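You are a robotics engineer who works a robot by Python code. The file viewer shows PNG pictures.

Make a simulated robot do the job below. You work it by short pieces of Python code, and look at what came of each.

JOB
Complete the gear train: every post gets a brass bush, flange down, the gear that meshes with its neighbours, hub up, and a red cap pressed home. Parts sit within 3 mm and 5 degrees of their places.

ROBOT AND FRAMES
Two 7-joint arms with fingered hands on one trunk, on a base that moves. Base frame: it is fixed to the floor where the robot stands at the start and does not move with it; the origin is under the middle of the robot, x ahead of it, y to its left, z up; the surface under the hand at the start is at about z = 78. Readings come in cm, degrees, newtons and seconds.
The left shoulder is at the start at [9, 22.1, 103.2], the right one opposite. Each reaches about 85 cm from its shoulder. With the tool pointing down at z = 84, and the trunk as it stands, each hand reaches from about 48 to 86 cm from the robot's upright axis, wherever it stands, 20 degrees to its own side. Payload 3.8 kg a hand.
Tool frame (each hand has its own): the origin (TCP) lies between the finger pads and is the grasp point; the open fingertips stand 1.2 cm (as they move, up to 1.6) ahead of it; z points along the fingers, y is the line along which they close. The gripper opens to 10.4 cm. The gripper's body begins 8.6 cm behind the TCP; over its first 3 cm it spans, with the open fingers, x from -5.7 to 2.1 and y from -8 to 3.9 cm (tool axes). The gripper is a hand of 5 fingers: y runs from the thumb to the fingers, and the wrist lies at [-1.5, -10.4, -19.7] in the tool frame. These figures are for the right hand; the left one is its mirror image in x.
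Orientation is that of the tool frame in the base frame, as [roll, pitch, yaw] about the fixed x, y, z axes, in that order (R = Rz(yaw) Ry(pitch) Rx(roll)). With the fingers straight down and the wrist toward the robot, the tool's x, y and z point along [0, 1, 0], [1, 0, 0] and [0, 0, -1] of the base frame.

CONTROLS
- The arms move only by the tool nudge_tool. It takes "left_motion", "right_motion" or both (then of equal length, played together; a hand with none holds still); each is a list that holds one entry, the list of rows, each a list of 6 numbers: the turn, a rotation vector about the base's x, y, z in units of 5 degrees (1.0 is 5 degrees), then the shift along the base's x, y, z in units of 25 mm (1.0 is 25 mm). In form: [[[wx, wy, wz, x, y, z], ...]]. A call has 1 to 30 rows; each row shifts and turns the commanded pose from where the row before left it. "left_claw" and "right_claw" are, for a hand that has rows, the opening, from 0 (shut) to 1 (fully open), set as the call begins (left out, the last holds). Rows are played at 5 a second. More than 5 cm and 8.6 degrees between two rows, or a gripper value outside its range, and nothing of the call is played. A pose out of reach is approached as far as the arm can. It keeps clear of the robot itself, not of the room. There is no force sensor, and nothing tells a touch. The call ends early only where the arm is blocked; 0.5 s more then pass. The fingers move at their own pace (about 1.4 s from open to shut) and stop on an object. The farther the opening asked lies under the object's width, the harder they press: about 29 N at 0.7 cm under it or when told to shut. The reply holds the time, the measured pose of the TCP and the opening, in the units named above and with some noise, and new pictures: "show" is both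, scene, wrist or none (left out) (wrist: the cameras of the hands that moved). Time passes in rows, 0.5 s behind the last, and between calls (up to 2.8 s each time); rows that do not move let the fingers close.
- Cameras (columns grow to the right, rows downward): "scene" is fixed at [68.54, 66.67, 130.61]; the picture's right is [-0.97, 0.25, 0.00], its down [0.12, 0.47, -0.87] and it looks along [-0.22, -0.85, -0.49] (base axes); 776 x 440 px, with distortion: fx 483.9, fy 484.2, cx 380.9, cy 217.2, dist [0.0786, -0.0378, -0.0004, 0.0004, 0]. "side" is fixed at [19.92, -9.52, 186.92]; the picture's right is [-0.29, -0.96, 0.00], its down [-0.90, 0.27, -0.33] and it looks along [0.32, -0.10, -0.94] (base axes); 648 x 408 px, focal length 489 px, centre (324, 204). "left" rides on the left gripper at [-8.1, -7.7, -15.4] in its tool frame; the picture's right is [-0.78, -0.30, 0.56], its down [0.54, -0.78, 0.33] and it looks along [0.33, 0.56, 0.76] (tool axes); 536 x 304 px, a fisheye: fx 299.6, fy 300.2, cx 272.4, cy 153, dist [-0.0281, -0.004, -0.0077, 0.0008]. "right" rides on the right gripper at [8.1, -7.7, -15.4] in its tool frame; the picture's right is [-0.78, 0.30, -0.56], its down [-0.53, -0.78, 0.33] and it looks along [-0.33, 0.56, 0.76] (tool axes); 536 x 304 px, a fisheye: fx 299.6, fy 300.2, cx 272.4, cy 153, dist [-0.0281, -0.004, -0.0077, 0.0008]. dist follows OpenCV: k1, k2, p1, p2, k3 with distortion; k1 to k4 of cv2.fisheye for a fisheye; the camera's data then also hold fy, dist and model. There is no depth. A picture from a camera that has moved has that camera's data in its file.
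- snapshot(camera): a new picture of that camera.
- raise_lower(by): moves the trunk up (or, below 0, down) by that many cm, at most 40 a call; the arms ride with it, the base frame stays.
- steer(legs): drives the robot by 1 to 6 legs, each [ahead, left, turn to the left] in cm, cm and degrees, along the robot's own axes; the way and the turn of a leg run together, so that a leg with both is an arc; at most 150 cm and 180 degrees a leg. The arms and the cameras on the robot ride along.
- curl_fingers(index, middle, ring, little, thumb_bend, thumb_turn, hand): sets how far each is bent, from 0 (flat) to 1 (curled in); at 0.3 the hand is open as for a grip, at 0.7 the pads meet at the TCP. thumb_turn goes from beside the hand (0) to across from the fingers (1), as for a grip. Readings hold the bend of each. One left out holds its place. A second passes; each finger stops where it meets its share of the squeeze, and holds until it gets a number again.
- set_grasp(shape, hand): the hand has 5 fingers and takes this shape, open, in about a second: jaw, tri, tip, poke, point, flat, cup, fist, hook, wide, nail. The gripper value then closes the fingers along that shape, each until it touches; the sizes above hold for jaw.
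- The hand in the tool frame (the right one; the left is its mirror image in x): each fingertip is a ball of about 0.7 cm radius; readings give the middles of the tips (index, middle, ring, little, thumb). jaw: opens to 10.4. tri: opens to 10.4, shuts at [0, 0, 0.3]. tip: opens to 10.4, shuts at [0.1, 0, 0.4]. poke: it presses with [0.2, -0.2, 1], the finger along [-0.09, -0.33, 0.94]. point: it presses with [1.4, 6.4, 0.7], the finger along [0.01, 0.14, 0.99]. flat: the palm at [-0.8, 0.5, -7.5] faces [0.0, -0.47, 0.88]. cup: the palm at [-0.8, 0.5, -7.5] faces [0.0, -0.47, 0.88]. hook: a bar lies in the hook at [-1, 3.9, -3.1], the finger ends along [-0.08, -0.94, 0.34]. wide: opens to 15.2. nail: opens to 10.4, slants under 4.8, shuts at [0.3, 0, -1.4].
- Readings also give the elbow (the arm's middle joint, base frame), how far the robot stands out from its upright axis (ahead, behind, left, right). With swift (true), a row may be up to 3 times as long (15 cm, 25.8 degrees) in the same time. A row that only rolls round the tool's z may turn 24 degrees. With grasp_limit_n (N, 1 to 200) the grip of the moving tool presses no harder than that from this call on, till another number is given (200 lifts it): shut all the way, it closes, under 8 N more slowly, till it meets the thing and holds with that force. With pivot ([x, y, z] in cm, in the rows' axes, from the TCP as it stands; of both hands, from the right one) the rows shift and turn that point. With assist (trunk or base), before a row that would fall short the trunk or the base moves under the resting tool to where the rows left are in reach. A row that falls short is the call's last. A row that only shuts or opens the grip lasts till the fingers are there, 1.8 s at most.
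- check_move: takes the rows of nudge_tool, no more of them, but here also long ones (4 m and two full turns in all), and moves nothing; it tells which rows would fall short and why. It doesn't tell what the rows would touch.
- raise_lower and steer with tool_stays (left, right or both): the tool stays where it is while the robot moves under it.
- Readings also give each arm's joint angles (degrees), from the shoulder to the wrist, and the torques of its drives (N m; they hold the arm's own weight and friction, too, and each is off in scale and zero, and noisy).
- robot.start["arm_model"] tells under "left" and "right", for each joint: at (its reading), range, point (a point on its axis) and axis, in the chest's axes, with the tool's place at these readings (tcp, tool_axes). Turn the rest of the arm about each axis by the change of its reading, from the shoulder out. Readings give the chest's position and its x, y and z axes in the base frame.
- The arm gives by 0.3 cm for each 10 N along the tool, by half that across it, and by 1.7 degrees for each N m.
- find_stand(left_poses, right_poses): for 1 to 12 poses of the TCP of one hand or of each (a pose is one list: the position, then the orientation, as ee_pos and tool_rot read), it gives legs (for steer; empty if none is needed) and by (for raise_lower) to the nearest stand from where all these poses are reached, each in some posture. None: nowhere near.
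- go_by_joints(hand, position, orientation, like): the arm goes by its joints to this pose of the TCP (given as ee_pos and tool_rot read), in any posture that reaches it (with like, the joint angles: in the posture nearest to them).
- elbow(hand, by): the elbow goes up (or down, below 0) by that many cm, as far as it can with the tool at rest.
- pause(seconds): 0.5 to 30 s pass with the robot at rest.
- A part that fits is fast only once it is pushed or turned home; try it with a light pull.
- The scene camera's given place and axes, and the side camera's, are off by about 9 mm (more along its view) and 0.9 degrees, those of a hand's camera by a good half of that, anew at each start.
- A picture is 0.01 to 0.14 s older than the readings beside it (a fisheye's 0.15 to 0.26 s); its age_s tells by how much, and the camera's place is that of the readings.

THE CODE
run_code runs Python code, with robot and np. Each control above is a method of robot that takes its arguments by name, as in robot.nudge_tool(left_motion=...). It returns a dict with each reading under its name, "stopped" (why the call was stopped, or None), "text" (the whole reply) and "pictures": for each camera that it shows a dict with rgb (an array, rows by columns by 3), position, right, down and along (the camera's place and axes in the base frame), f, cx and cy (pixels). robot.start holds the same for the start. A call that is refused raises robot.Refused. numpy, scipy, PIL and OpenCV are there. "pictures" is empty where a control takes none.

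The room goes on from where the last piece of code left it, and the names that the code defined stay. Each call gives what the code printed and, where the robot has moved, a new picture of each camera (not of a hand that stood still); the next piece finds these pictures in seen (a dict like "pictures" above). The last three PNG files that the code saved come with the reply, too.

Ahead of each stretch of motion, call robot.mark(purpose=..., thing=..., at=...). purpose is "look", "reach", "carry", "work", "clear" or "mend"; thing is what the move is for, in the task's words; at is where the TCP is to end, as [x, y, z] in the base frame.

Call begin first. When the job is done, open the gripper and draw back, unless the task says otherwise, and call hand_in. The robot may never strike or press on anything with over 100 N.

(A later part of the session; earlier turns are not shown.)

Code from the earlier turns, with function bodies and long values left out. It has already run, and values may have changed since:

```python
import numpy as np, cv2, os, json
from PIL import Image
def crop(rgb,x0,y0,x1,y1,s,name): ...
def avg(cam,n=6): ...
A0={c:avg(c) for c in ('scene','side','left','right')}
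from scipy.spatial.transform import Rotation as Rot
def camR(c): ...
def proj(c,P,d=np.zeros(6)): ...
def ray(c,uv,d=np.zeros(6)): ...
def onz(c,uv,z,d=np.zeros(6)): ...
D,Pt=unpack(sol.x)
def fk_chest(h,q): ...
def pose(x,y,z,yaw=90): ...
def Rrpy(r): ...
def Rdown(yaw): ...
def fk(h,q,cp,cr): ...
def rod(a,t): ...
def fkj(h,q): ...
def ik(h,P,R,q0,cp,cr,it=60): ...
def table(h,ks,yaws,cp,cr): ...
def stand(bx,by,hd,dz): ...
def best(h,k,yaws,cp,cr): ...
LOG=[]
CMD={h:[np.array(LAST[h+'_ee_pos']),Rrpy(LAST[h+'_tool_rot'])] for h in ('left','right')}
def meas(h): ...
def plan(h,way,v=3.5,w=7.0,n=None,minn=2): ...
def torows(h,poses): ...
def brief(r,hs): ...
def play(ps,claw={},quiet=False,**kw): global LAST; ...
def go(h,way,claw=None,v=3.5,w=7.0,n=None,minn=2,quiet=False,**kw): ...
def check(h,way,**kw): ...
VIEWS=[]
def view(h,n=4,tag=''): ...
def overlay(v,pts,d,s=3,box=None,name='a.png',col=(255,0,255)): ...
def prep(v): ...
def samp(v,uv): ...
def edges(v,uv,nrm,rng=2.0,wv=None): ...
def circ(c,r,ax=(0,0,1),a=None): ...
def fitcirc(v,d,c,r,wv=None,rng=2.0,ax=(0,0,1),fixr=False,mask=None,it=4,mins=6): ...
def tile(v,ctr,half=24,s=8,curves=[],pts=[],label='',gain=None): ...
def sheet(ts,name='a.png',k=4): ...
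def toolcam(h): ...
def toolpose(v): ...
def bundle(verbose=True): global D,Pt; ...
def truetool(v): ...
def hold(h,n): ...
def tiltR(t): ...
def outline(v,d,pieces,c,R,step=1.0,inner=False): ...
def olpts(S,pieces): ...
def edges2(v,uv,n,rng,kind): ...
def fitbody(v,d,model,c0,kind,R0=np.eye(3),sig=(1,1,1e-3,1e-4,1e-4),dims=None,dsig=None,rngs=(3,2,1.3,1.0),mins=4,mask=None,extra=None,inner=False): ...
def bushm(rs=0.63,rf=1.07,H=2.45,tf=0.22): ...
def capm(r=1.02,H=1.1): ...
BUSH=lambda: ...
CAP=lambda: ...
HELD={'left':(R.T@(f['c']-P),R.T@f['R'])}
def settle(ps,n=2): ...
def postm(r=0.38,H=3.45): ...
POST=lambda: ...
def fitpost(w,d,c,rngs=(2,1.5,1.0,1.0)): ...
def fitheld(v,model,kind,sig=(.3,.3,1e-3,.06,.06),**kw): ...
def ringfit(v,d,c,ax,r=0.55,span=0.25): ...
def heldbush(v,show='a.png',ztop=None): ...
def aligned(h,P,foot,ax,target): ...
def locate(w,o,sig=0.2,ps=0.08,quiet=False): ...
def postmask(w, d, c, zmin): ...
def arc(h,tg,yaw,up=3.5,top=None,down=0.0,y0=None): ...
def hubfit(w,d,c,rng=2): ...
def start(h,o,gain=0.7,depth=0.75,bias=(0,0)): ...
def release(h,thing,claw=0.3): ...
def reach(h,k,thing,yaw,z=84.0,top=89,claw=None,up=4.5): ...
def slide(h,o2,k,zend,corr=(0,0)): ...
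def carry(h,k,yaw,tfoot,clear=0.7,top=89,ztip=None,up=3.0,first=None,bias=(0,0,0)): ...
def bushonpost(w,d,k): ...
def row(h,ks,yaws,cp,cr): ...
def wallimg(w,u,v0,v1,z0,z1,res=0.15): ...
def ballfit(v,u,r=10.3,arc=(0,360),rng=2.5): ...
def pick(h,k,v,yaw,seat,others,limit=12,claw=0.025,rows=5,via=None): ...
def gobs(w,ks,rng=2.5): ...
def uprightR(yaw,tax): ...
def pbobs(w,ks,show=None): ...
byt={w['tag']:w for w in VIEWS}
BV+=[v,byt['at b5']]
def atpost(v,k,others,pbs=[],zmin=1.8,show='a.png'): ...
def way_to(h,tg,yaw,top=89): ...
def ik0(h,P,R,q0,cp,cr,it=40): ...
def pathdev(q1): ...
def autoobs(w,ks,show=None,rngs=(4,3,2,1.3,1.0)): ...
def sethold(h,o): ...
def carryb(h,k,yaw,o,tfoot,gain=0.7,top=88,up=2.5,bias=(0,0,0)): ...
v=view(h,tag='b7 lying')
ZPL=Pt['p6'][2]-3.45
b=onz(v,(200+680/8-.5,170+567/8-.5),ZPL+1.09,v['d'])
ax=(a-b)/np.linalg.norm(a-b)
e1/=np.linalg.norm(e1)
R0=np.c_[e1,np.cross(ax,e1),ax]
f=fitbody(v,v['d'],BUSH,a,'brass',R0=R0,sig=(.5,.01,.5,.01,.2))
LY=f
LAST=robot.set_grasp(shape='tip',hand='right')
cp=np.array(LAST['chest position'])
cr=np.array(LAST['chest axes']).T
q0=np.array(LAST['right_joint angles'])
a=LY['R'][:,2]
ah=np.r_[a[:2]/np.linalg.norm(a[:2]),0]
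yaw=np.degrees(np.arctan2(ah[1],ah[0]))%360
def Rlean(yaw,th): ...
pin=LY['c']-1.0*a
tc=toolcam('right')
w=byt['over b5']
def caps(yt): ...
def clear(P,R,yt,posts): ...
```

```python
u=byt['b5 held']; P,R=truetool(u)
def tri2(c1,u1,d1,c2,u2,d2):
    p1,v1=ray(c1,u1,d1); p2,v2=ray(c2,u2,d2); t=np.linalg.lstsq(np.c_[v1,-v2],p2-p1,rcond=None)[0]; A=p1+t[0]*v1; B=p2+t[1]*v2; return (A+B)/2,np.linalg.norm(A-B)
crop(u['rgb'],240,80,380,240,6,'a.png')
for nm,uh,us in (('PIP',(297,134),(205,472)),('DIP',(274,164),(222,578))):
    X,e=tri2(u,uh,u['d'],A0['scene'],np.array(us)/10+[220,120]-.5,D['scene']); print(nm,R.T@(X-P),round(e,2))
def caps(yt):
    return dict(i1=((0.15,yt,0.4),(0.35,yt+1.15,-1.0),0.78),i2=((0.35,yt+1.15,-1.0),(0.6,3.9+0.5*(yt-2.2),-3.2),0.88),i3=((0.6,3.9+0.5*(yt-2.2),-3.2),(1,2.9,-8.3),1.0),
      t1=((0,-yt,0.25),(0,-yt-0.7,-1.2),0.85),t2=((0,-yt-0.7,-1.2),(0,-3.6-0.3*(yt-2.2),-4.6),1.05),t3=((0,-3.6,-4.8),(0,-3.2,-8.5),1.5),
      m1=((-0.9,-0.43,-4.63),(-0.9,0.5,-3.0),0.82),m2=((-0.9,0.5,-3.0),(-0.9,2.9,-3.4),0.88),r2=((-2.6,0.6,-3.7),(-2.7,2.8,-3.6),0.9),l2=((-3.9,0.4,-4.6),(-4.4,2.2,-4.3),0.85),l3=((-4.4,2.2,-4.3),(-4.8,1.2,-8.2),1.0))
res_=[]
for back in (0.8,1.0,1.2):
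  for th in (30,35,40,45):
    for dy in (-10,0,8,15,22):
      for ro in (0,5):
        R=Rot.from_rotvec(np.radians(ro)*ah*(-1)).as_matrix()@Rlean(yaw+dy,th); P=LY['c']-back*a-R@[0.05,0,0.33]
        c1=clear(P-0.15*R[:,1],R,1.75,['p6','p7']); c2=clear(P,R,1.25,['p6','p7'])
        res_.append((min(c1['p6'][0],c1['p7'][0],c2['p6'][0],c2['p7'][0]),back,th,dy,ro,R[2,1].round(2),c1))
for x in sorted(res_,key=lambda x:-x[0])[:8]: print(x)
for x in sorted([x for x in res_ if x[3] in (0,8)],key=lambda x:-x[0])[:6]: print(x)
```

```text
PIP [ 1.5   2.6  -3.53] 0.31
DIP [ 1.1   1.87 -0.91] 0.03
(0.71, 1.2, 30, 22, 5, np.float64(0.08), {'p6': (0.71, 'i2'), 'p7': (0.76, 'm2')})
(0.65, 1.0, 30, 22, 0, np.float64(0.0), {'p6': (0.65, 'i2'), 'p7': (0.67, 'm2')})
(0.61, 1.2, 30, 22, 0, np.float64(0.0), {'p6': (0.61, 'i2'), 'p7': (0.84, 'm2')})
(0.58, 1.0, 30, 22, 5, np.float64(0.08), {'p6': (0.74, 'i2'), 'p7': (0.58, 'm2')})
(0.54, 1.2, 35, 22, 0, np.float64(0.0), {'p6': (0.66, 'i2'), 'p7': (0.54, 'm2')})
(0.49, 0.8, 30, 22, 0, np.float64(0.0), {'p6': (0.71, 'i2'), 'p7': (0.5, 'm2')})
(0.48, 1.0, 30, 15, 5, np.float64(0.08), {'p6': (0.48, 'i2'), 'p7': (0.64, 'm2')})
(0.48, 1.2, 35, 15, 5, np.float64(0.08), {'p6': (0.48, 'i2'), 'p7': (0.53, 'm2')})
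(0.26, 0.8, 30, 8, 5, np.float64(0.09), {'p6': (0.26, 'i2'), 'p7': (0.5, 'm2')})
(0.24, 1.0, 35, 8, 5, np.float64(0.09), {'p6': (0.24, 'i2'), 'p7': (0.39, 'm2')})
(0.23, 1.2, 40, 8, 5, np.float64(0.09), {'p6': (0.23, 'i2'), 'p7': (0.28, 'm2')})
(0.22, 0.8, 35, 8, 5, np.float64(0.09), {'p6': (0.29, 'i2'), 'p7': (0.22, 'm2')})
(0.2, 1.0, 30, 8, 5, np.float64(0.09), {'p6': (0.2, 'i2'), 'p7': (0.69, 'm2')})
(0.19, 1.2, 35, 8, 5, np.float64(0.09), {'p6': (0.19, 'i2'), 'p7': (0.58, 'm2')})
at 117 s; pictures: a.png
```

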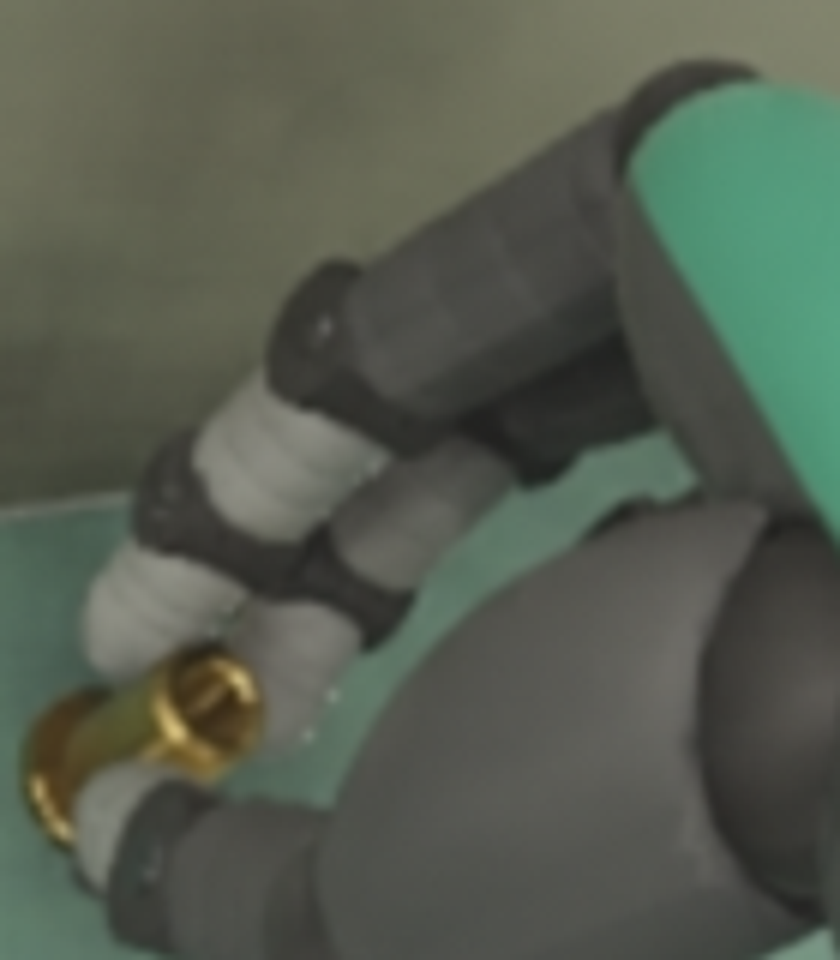

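```python
h='right'; RP=Rot.from_rotvec(-np.radians(3)*ah).as_matrix()@Rlean(yaw+10,37); PIN=LY['c']-1.0*a
PP=PIN-RP@[0.08,0,0.33]; print(PP,clear(PP-0.1*RP[:,1],RP,1.8,['p5','p6','p7']))
way=[(CMD[h][0]*0.5+PP*0.5+[0,0,4],Rlean(192,18)),(PP+[0,0,4.2],RP)]
print(check(h,way+[(PP,RP)]))
r=play({h:settle(plan(h,way))},{h:0.21})
v=view(h,tag='over lying'); P,R=toolpose(v); tp={f't{i}':P+R@v['tips'][i] for i in (0,4)}
overlay(v,{**{k:Pt[k] for k in Pt if k[0]!='b'},**tp,'pin':PIN},D[h])
```

```text
[ 33.71 -33.48  80.47] {'p5': (4.48, 'i1'), 'p6': (0.19, 'i2'), 'p7': (0.33, 'm2')}
every row is in reach
right fingertips at the last pose, as now bent (base frame): [[29.8, -29.3, 80.4], [32.6, -35.3, 84.6], [33.4, -35.1, 86.3], [33.8, -34.9, 87.5], [37.8, -37.7, 80.0]]
t=120.3 right pos [33.71, -33.41, 84.59] rot [176.3, 37.8, -138.9] err [-0.    0.07 -0.08] gap 2.09 q [55.2, 64.5, -31.6, 104.3, 124.3, -88.6, -121.5]
   tips [0.15, 1.72, 0.44] [-0.76, -0.39, -4.68] [0.03, -1.89, 0.27] tq [11.52, 7.61, 9.56, 0.6, 0.7, 0.45, 0.0] chest [-4.71, -6.82, 104.02]
at 120 s; pictures: scene, right, side, a.png
```

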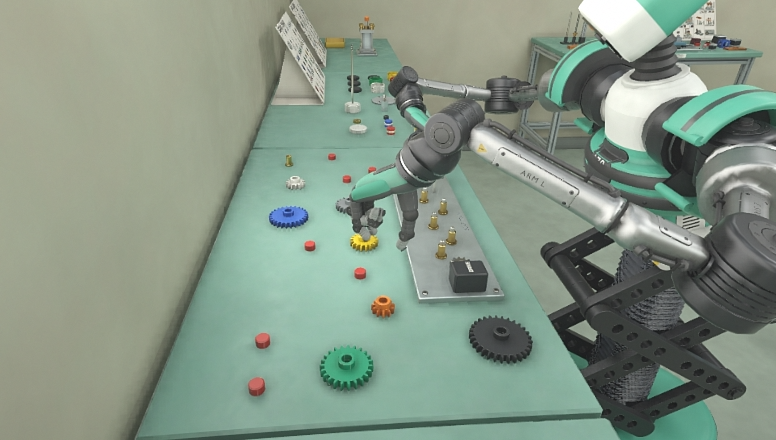

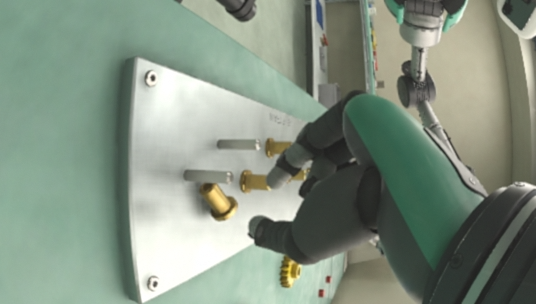

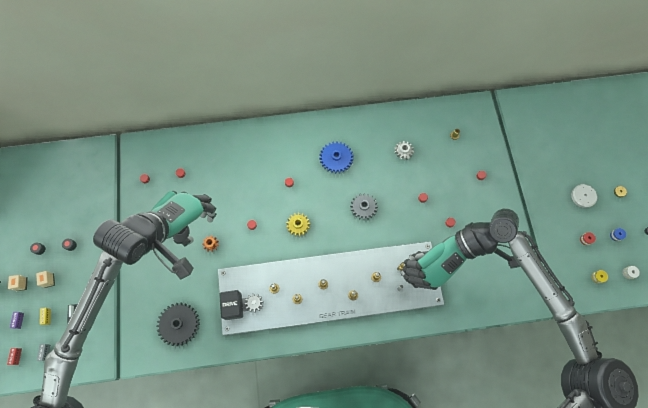

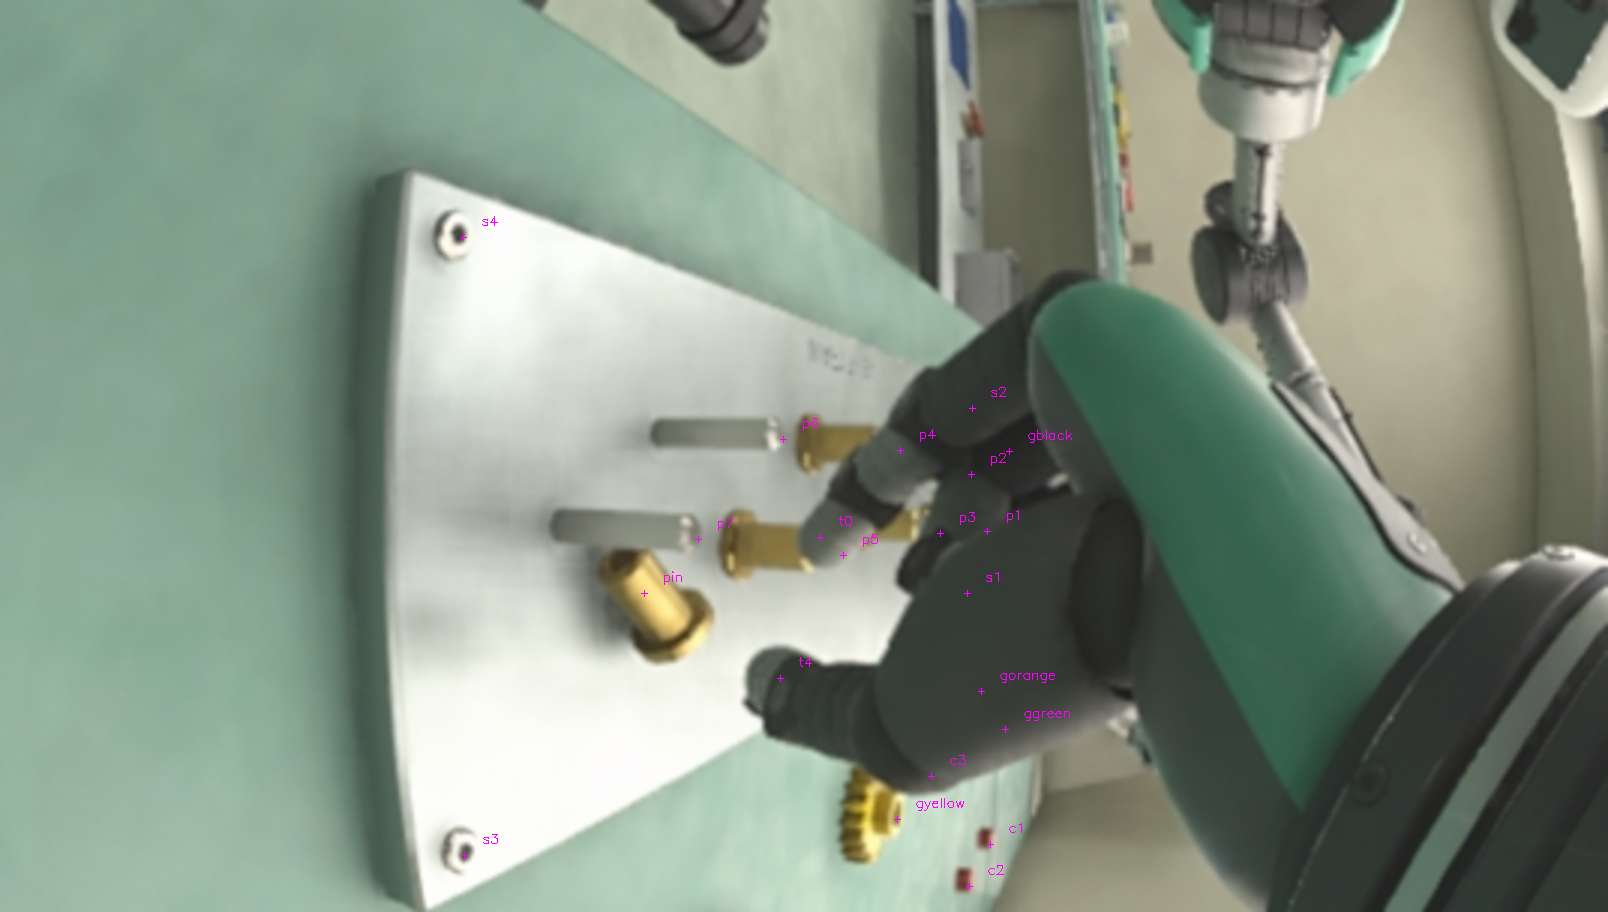

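```python
v['obs']=autoobs(v,['p6','p7','c1','c2'],show='b.png',rngs=(3,3,2,1.3,1)); v['sig']=0.25; v['ps']=0.1
byt={w['tag']:w for w in VIEWS}; BV+=[v,byt['b7 lying'],byt['at b7']]; bundle(False)
print(D['right'],np.degrees(D['right'][3:]),camR(v)@v['dn'][:3],Pt['p7'])
ZPL=Pt['p6'][2]-3.45
fs=[]
for w in (byt['b7 lying'],v):
    c0=LY['c'].copy(); c0[2]=ZPL+0.68
    f=fitbody(w,w['d'],BUSH,c0,'brass',R0=LY['R'],sig=(.5,.01,.5,.01,.2)); print(f['c'],f['R'][:,2],f['n'],f['rms']); fs.append(f)
sheet([tile(v,f['curve'].mean(0),half=30,s=10,curves=[f['curve'],f['e']])])
LC=fs[0]['c']*0.6+fs[1]['c']*0.4; a=fs[0]['R'][:,2]; PIN=LC-1.0*a
P,R=truetool(v); PP=PIN+[0,0,0.03]-R@[0.08,0,0.35]; print(P,PP,clear(PP,R,1.8,['p6','p7']))
```

```text
p6 [259.35 144.2 ] 101 0.1
p7 [231.02 177.62] 116 0.21
c1 [329.87 279.2 ] 21 0.39
c2 [322.74 293.13] 22 0.3
[ 0.12  0.35 -0.65 -0.   -0.    0.01] [-0.26 -0.1   0.62] [ 0.02 -0.02  0.06] [ 31.9  -35.21  82.77]
[ 32.96 -33.93  79.99] [-0.83 -0.54 -0.15] 90 0.11097707325678718
[ 32.97 -33.88  80.  ] [-0.82 -0.56 -0.15] 106 0.10392219884836158
[ 33.69 -33.4   84.6 ] [ 33.69 -33.48  80.5 ] {'p6': (0.08, 'i2'), 'p7': (0.36, 'm2')}
at 120 s; pictures: b.png, a.png
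```

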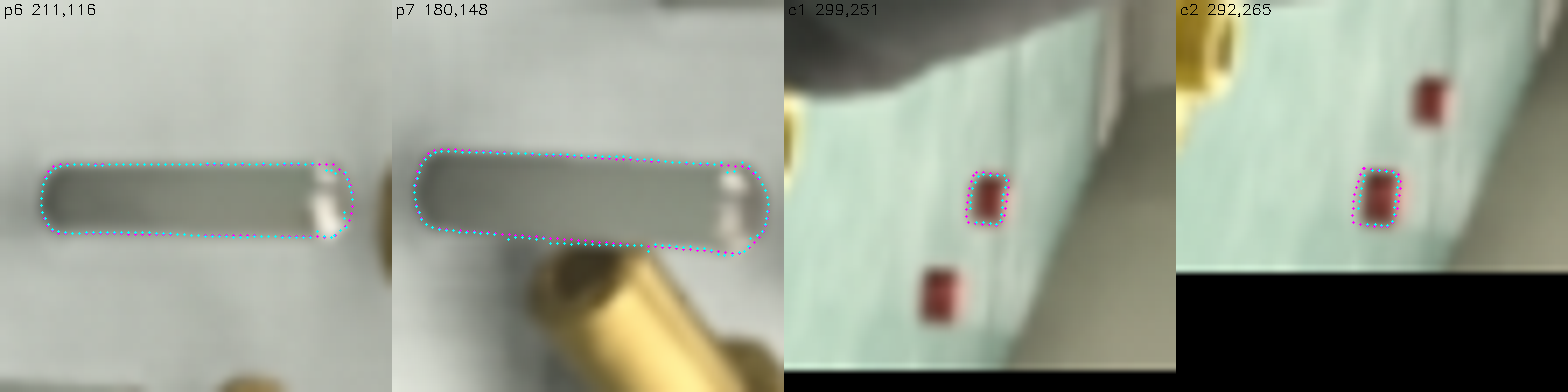

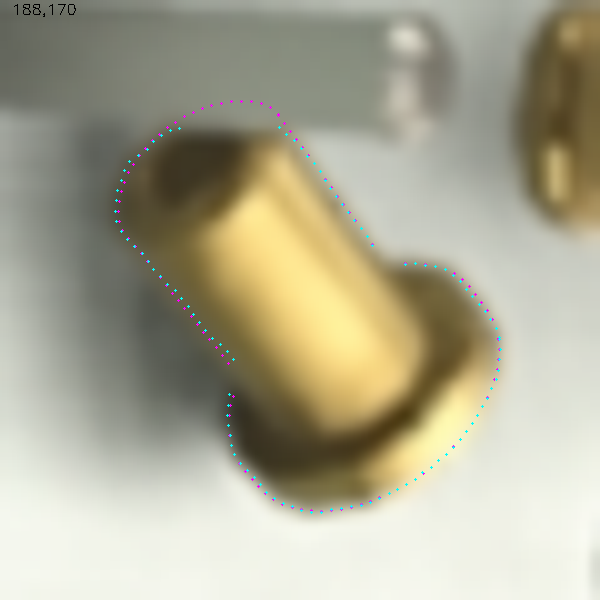

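```python
p=CMD[h][0]+(PP-P)-0.03*R[:,1]
r=play({h:settle(plan(h,[(p,CMD[h][1])],v=1.0))})
v=view(h,tag='at lying'); locate(v,autoobs(v,['p6','p7'],rngs=(2,1.3,1)),sig=0.25)
f=fitbody(v,v['d'],BUSH,LC,'brass',R0=LY['R'],sig=(.5,.01,.5,.01,.2)); P,R=truetool(v); print(f['c'],f['R'][:,2],'pinch point in tool',R.T@(f['c']-f['R'][:,2]-P),P)
sheet([tile(v,proj(v,P,v['d']),half=60,s=9,curves=[f['curve'],f['e']])])
```

```text
t=122.2 right pos [33.87, -33.56, 80.59] rot [176.3, 37.8, -139.1] err [0.13 0.03 0.02] gap 2.09 q [51.6, 64.6, -34.0, 103.0, 122.4, -85.6, -126.5]
   tips [0.15, 1.72, 0.44] [-0.76, -0.39, -4.68] [0.03, -1.89, 0.27] tq [11.84, 7.15, 9.16, 0.67, 0.69, 0.21, 0.09] chest [-4.8, -6.8, 104.13]
view shift [0.11 0.05 0.06] [-0.1 -0.  -0. ] {'p6': [-0.2, 0.2], 'p7': [0.2, -0.1]}
[ 32.92 -33.97  79.98] [-0.83 -0.54 -0.15] pinch point in tool [0.15 0.09 0.4 ] [ 33.73 -33.6   80.54]
at 122 s; pictures: scene, right, side, a.png
```

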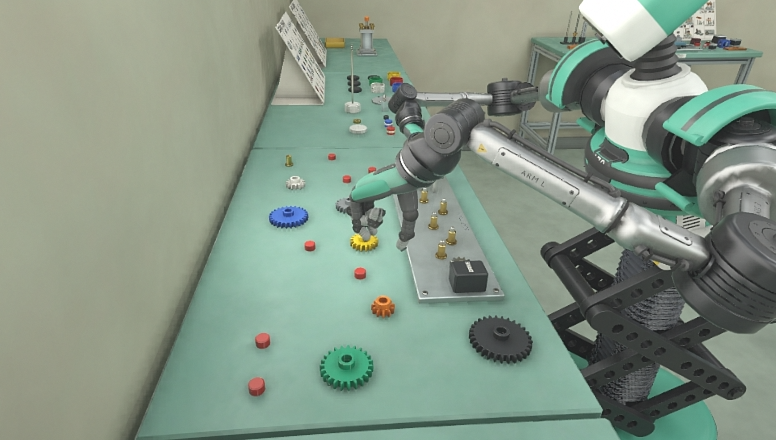

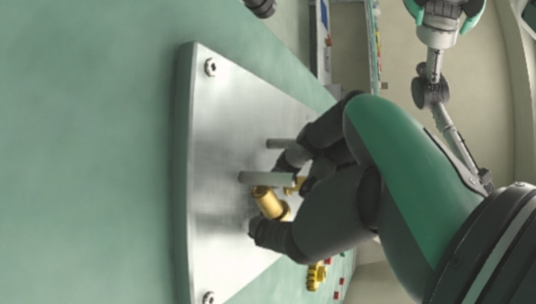

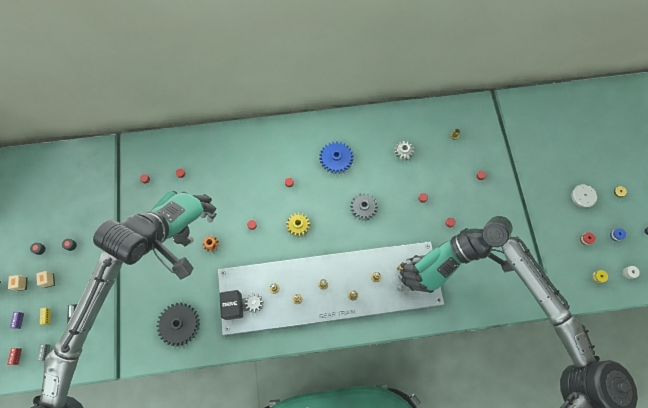

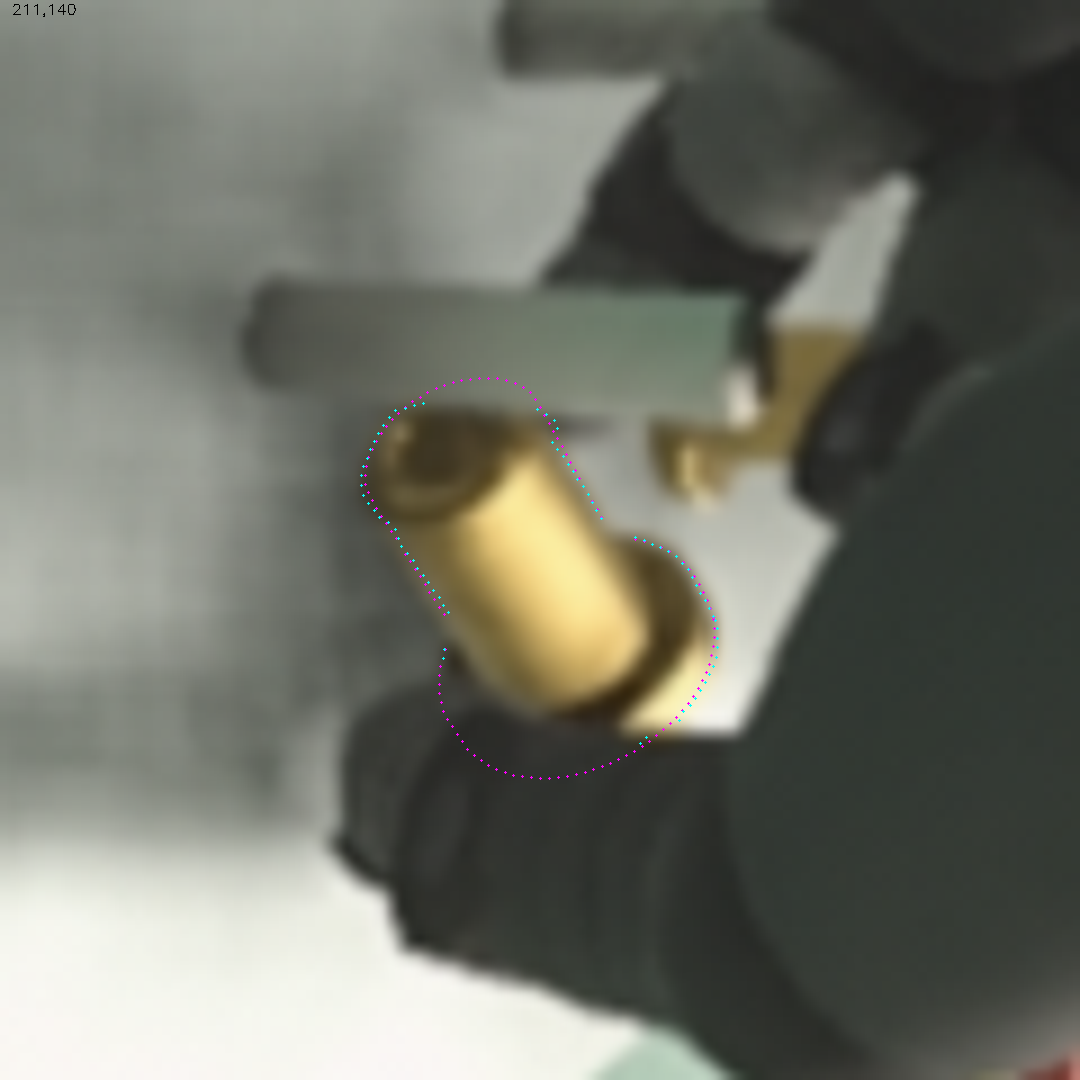

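```python
p=CMD[h][0]+R@[0.07,0.1,0.06]
r=play({h:[(p,CMD[h][1])]*6},{h:0.0},grasp_limit_n=10)
w=view(h,tag='lying held'); locate(w,autoobs(w,['p6','p7'],rngs=(2,1.3,1)),sig=0.25)
f=fitbody(w,w['d'],BUSH,f['c'],'brass',R0=f['R'],sig=(.5,.05,.5,.05,.2)); P,R=truetool(w); print(f['c'],f['R'][:,2],'top in tool',R.T@(f['c']-P),R.T@f['R'][:,2],f['n'],f['rms'])
HELD[h]=(R.T@(f['c']-P),R.T@f['R']); t1=tile(w,proj(w,P,w['d']),half=45,s=8,curves=[f['curve'],f['e']])
p,Rr=CMD[h]; r=play({h:[(p+[0,0,z],Rr) for z in (0.3,0.8,1.3,1.5,1.5,1.5,1.5)]})
w=view(h,tag='lying lifted'); locate(w,autoobs(w,['p6','p7'],rngs=(2,1.3,1)),sig=0.25)
f=fitheld(w,BUSH,'brass',sig=(.2,.2,.2,.1,.1)); print(f['tool'][0],f['tool'][1][:,2],f['n'],f['rms'])
P,R=truetool(w); sheet([t1,tile(w,proj(w,P,w['d']),half=45,s=8,curves=[f['curve'],f['e']])])
```

```text
t=123.9 right pos [33.83, -33.54, 80.54] rot [176.3, 37.8, -139.1] err [ 0.17 -0.02  0.06] gap 1.04 q [51.5, 64.7, -33.9, 103.1, 122.5, -85.5, -126.6]
   tips [0.16, 1.19, 0.39] [-0.84, -0.34, -5.47] [0.02, -1.25, 0.31] tq [11.64, 7.47, 8.99, 0.67, 0.65, 0.22, 0.03] chest [-4.79, -6.8, 104.13]
view shift [0.01 0.05 0.09] [-0.02  0.01 -0.01] {'p6': [-0.1, 0.1], 'p7': [0.2, -0.1]}
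[ 33.   -34.2   79.97] [-0.75 -0.65 -0.15] top in tool [ 1.01  0.   -0.13] [ 0.87  0.03 -0.49] 64 0.11954286469533358
t=125.4 right pos [33.74, -33.52, 81.99] rot [176.3, 37.8, -139.1] err [0.08 0.   0.01] gap 1.03 q [52.9, 64.6, -33.2, 103.4, 123.1, -86.7, -124.8]
   tips [0.16, 1.19, 0.39] [-0.86, -0.13, -5.81] [0.02, -1.25, 0.31] tq [11.9, 7.05, 9.04, 0.26, 0.73, 0.39, 0.0] chest [-4.79, -6.81, 104.13]
view shift [0.06 0.01 0.04] [-0.06  0.05  0.02] {'p6': [0.1, 0.1], 'p7': [-0.0, -0.1]}
[ 1.02  0.01 -0.05] [ 0.86  0.04 -0.51] 74 0.10975221791467236
at 125 s; pictures: scene, right, side, a.png
```

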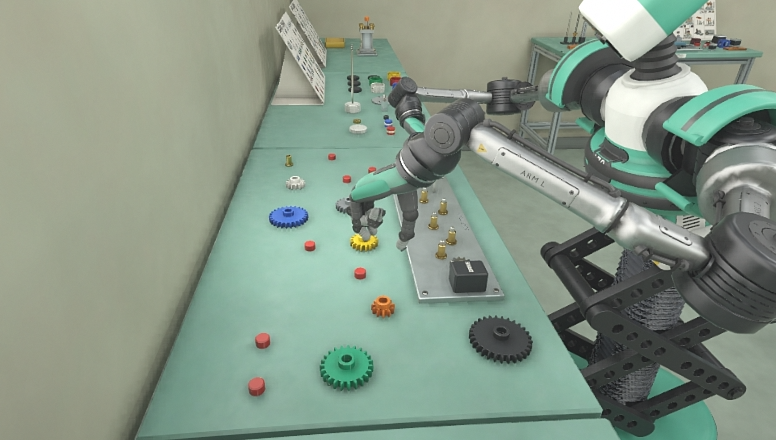

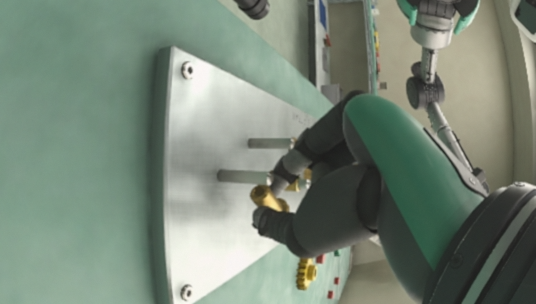

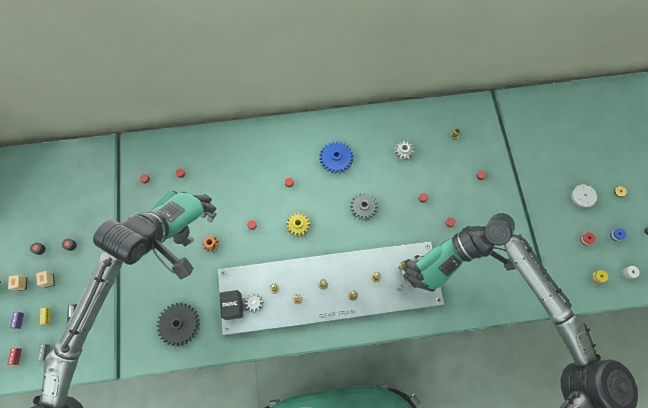

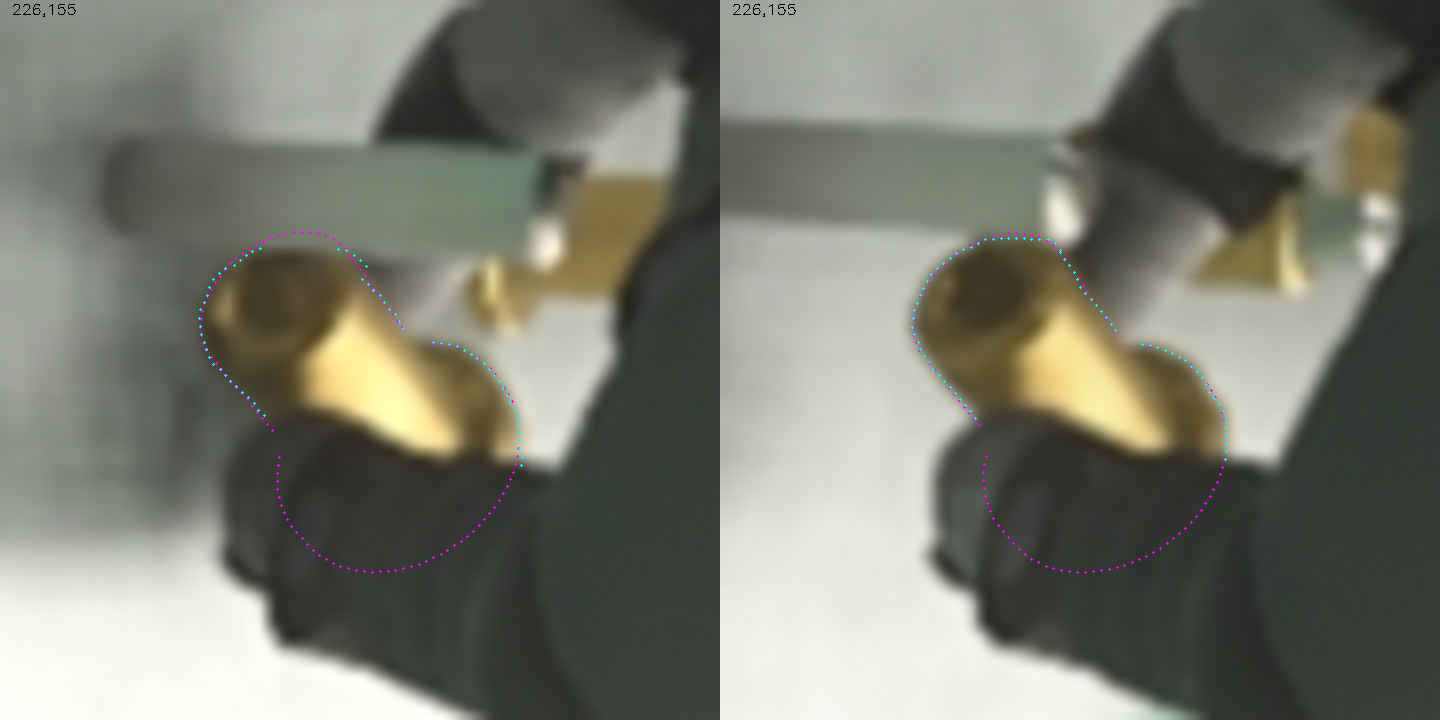

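```python
ttop=(HELD[h][0]+f['tool'][0])/2; tax=(HELD[h][1][:,2]+f['tool'][1][:,2]); tax/=np.linalg.norm(tax); tfoot=ttop-2.58*tax
HELD[h]=(ttop,Rot.align_vectors([tax],[f['tool'][1][:,2]])[0].as_matrix()@f['tool'][1]); print(ttop,tax,tfoot)
R1=Rlean(120,-60); Rt=Rot.align_vectors([[0,0,1]],[R1@tax])[0].as_matrix()@R1
tg=Pt['p7']+[0,0,2.4]-Rt@tfoot; p,R=CMD[h]
way=[(p+[0,0,3],R),([33.5,-35,88],Rlean(192,10)),([33,-36,88.5],Rlean(155,-27)),(tg,Rt)]
t=check(h,way+[(tg-[0,0,4],Rt)]); print(t)
q=np.array(LAST['right_joint angles'])
for P_,R_ in plan(h,way)[::4]:
    q,e=ik0(h,P_,R_,q,cp,cr); print(P_,q.round(),round(e,2))
if t.startswith('every'):
    r=play({h:settle(plan(h,way,v=2.5,w=6.5))}); print(LAST['right_elbow'])
    v=view(h,tag='b7 over p7'); overlay(v,{k:Pt[k] for k in Pt if k[0]!='b'},D[h])
```

```text
[ 1.02  0.01 -0.09] [ 0.87  0.03 -0.5 ] [-1.22 -0.08  1.19]
every row is in reach
right fingertips at the last pose, as now bent (base frame): [[32.9, -34.7, 82.7], [34.6, -40.4, 85.0], [35.3, -41.8, 83.9], [35.7, -42.7, 83.1], [31.0, -35.9, 82.6]]
[ 33.66 -33.52  83.01] [  54.   65.  -33.  104.  124.  -88. -123.] 0.0
[ 33.59 -34.31  87.43] [ 65.  65. -35. 108. 118. -89. -95.] 0.0
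[ 33.45 -35.2   88.13] [ 72.  63. -40. 105. 114. -92. -66.] 0.0
[ 33.21 -35.83  88.43] [ 75.  61. -43.  98. 116. -95. -43.] 0.0
[ 32.85 -35.99  88.39] [ 74.  61. -45.  91. 122. -95. -25.] 0.0
[ 32.38 -35.79  87.45] [ 62.  69. -42.  93. 135. -81. -15.] 0.0
t=131.1 right pos [32.15, -35.6, 86.96] rot [176.0, -60.1, 123.4] err [ 0.02 -0.03  0.14] gap 1.0 q [54.8, 74.4, -42.0, 96.2, 144.7, -71.9, -14.8]
   tips [0.16, 1.19, 0.39] [-0.86, -0.13, -5.81] [0.02, -1.25, 0.31] tq [12.05, 8.27, 9.91, -0.28, 0.74, 0.16, -0.01] chest [-4.63, -6.86, 104.08]
[-1.02, -57.96, 96.34]
at 131 s; pictures: scene, right, side, a.png
```

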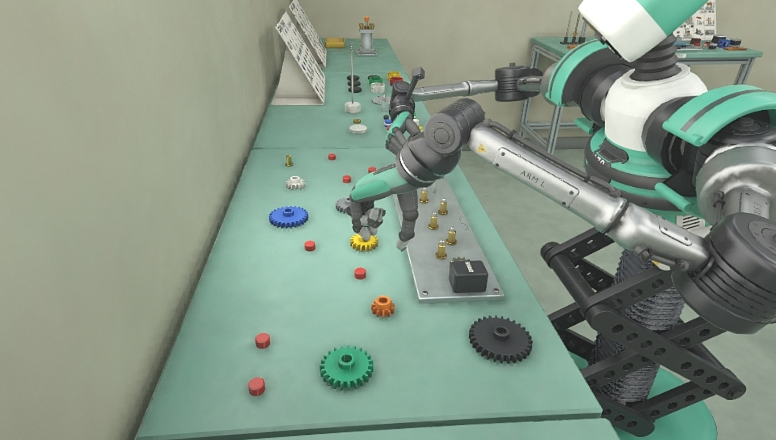

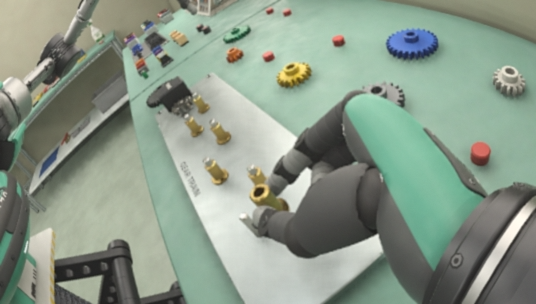

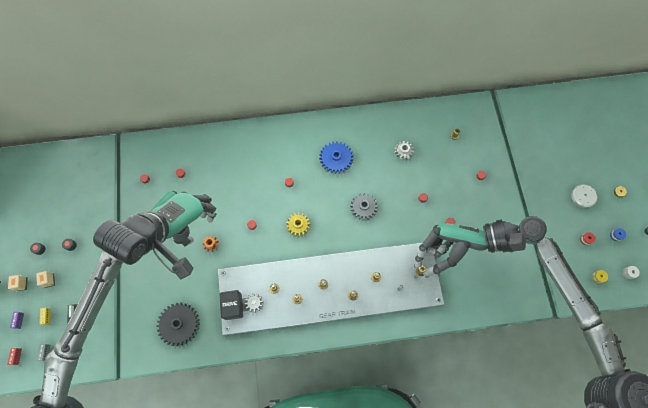

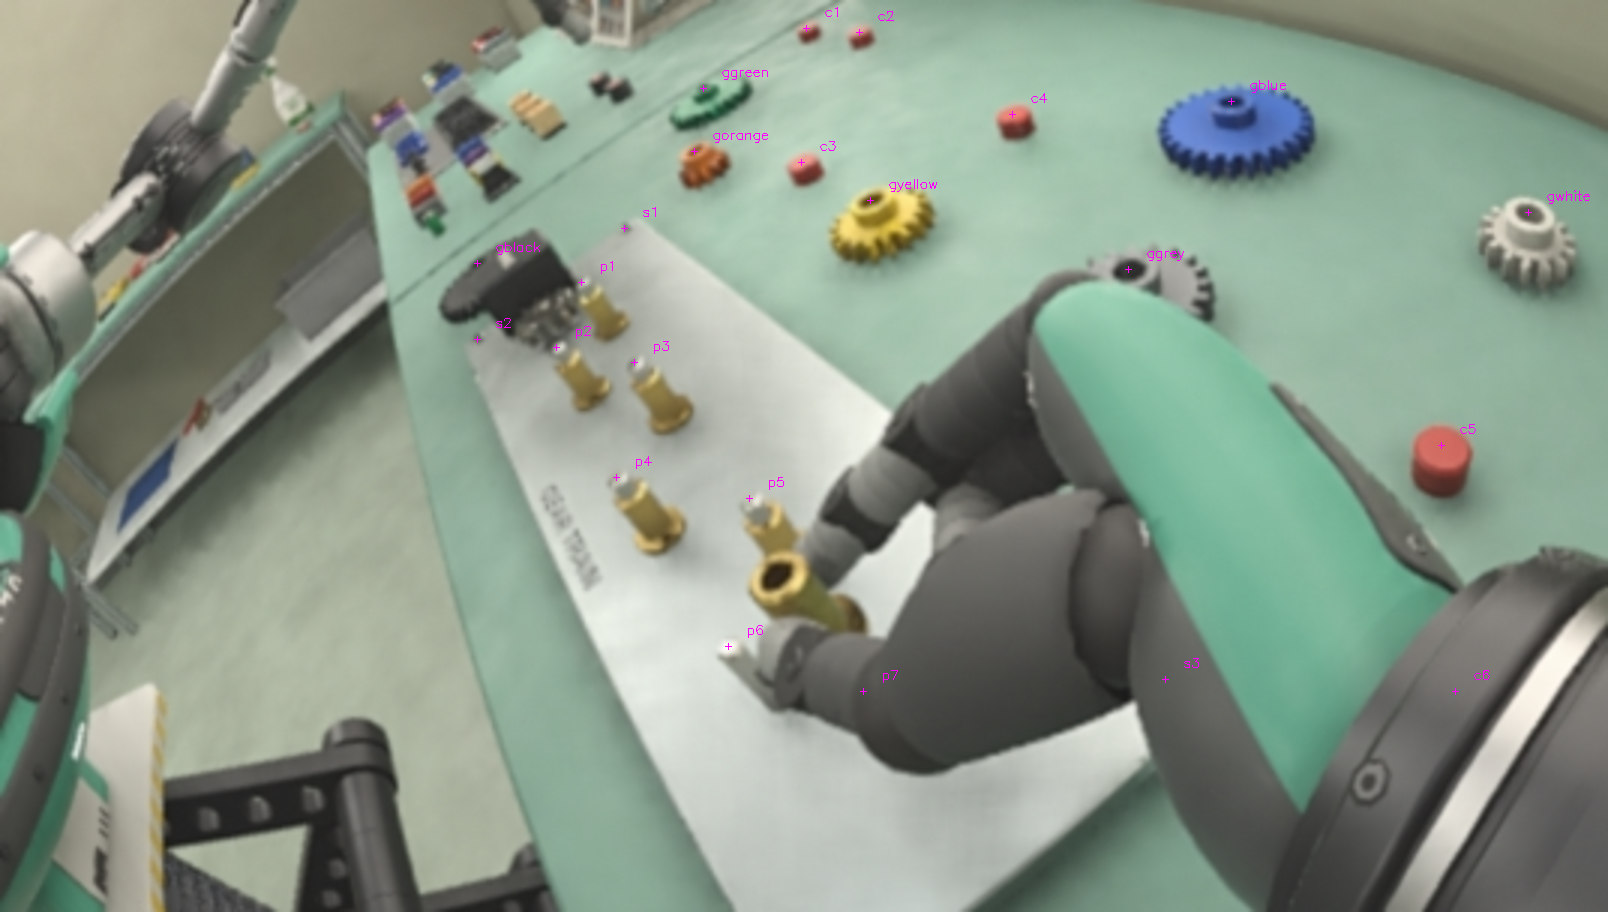

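```python
v['obs']={**autoobs(v,['c3','c4','c5'],rngs=(2,1.3,1)),**pbobs(v,['p1','p2','p3','p4']),**gobs(v,['gblue','gyellow','gwhite','ggrey'],1.5)}
locate(v,v['obs'],sig=0.3,ps=0.15)
def heldfit2(v):
    # the depth along the camera's ray stays as it was at the pick
    f=fitheld(v,BUSH,'brass',sig=(.06,.06,.04,.04,.04),rngs=(2,1.3,1)); f['foot']=f['c']-2.58*f['R'][:,2]
    print('tool',f['tool'][0],f['tool'][1][:,2],'top',f['c'],'foot',f['foot'],'lean',np.degrees(f['R'][:2,2]),f['n'],round(f['rms'],2)); return f
f=heldfit2(v); print(Pt['p7'])
sd=avg('side',4); P,R=truetool(v)
sheet([tile(v,proj(v,P,v['d']),half=40,s=9,curves=[f['curve'],f['e']]),tile(sd,proj(sd,f['c'],D['side']),half=20,s=18,curves=[proj(sd,circ(f['c'],0.69,f['R'][:,2]),D['side']),proj(sd,circ(f['foot'],1.1,f['R'][:,2]),D['side'])],pts=[proj(sd,Pt['p6'],D['side'])])])
```

```text
view shift [0.04 0.12 0.01] [-0.09  0.07 -0.06] {'c3': [0.2, 0.3], 'c4': [0.3, 0.3], 'c5': [-0.2, -0.0], 'p1': [-0.1, 0.1], 'p2': [-0.1, 0.1], 'p3': [0.0, -0.2], 'p4': [-0.0, 0.1], 'gblue': [0.2, -0.1], 'gyellow': [-0.0, -0.2], 'gwhite': [-0.1, -0.1], 'ggrey': [0.0, -0.1]}
tool [ 1.07 -0.   -0.04] [ 0.86  0.03 -0.5 ] top [ 31.96 -35.06  87.9 ] foot [ 31.98 -35.04  85.33] lean [-0.28 -0.53] 61 0.08
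[ 31.9  -35.21  82.77]
at 131 s; pictures: a.png
```

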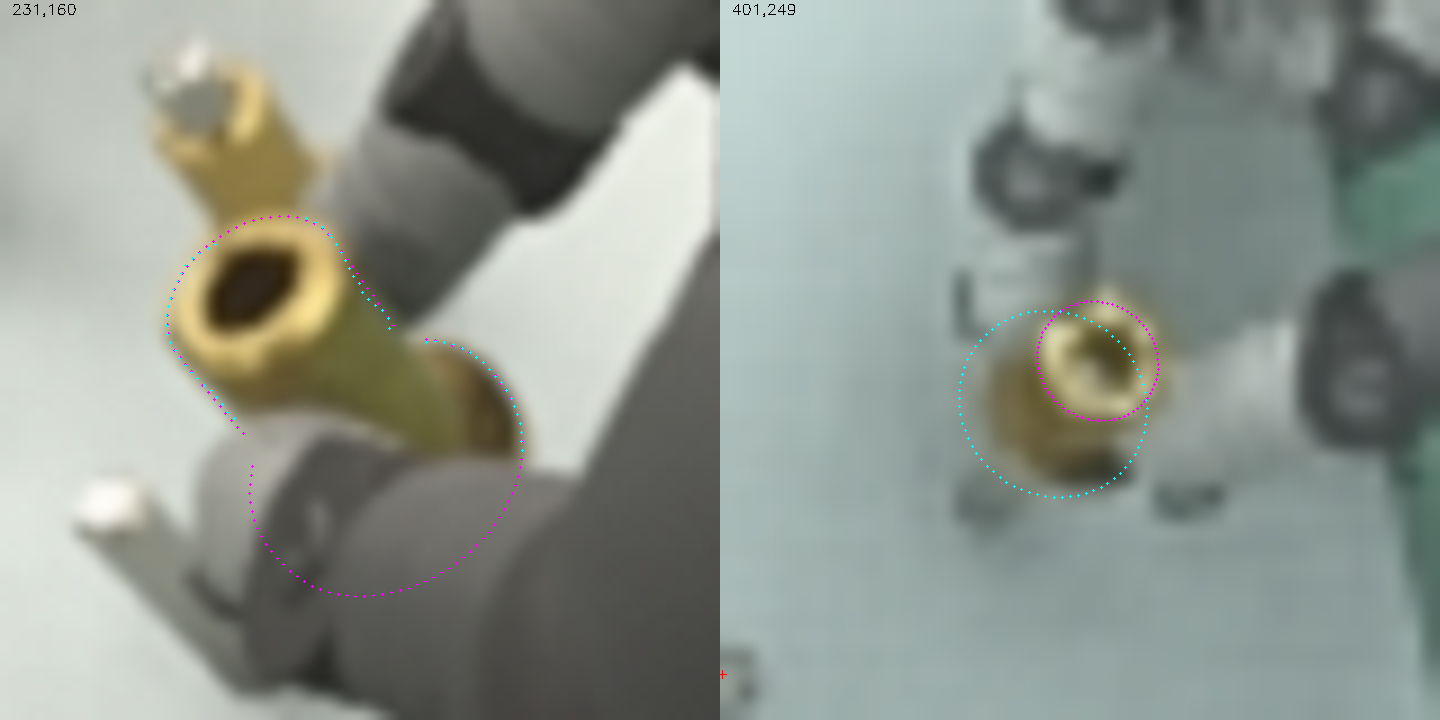

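```python
p,R=aligned(h,P,f['foot'],[0,0,1],Pt['p7']+[0,0,0.45])
r=play({h:settle(plan(h,[(p,R)],v=1.0))})
v=view(h,tag='b7 at p7')
def loc7(v):
    ob={**autoobs(v,['c3','c4','c5'],rngs=(3,2,1.3,1)),**pbobs(v,['p1','p2','p3','p4']),**gobs(v,['gblue','gyellow','gwhite'],2)}
    locate(v,ob,sig=0.3,ps=0.15,quiet=True); ob.update(autoobs(v,['p6'],rngs=(1.5,1.2,1))); locate(v,ob,sig=0.3,ps=0.15)
loc7(v); f=heldfit2(v); print(Pt['p7']); P,R=truetool(v)
sd=avg('side',6)
for k in ('p4','p5'):
    g=fitbody(sd,D['side'],BUSH,Pt[k]-[0,0,.87],'brass',rngs=(1.5,1,1)); print(k,g['c']-Pt[k],g['n'])
g=fitbody(sd,D['side'],POST,Pt['p6'],'grad',rngs=(1.5,1,1),mins=2); print('p6',g['c']-Pt['p6'],g['n'])
tp=ringfit(sd,D['side'],f['c'],f['R'][:,2],r=0.55,span=0.3); print('ring in side',tp-f['c'])
g2=fitbody(sd,D['side'],BUSH,f['c'],'brass',rngs=(1.5,1,1)); print('bush in side',g2['c']-f['c'],g2['n'])
sheet([tile(v,proj(v,P,v['d']),half=40,s=9,curves=[f['curve'],f['e']]),tile(sd,proj(sd,f['c'],D['side'])+[-9,5],half=20,s=18,curves=[proj(sd,circ(f['c'],0.69,f['R'][:,2]),D['side']),g2['curve'],g['curve']])])
```

```text
t=132.6 right pos [32.13, -35.73, 84.81] rot [176.0, -60.1, 123.4] err [0.08 0.01 0.1 ] gap 1.0 q [52.8, 73.4, -42.6, 94.8, 144.2, -71.5, -17.4]
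   tips [0.16, 1.19, 0.39] [-0.86, -0.13, -5.81] [0.02, -1.25, 0.31] tq [11.83, 9.18, 10.22, 0.02, 0.82, 0.16, -0.02] chest [-4.63, -6.86, 104.08]
view shift [-0.02  0.01 -0.01] [-0.08  0.11 -0.03] {'c3': [0.2, 0.2], 'c4': [0.4, 0.2], 'c5': [-0.2, -0.1], 'p1': [-0.1, -0.0], 'p2': [0.0, -0.0], 'p3': [0.1, -0.2], 'p4': [-0.1, 0.1], 'gblue': [0.2, -0.1], 'gyellow': [-0.0, -0.0], 'gwhite': [-0.1, -0.2], 'p6': [0.0, 0.1]}
tool [ 1.06 -0.01 -0.05] [ 0.86  0.03 -0.5 ] top [ 31.92 -35.22  85.75] foot [ 31.93 -35.2   83.17] lean [-0.13 -0.39] 71 0.11
[ 31.9  -35.21  82.77]
p4 [-0.02 -0.05 -0.87] 20
p5 [-0.03 -0.05 -0.87] 20
p6 [-0.04 -0.08  0.  ] 18
ring in side [ 0.04 -0.08 -0.  ]
bush in side [-0.   -0.35  0.  ] 15
at 133 s; pictures: scene, right, side, a.png
```

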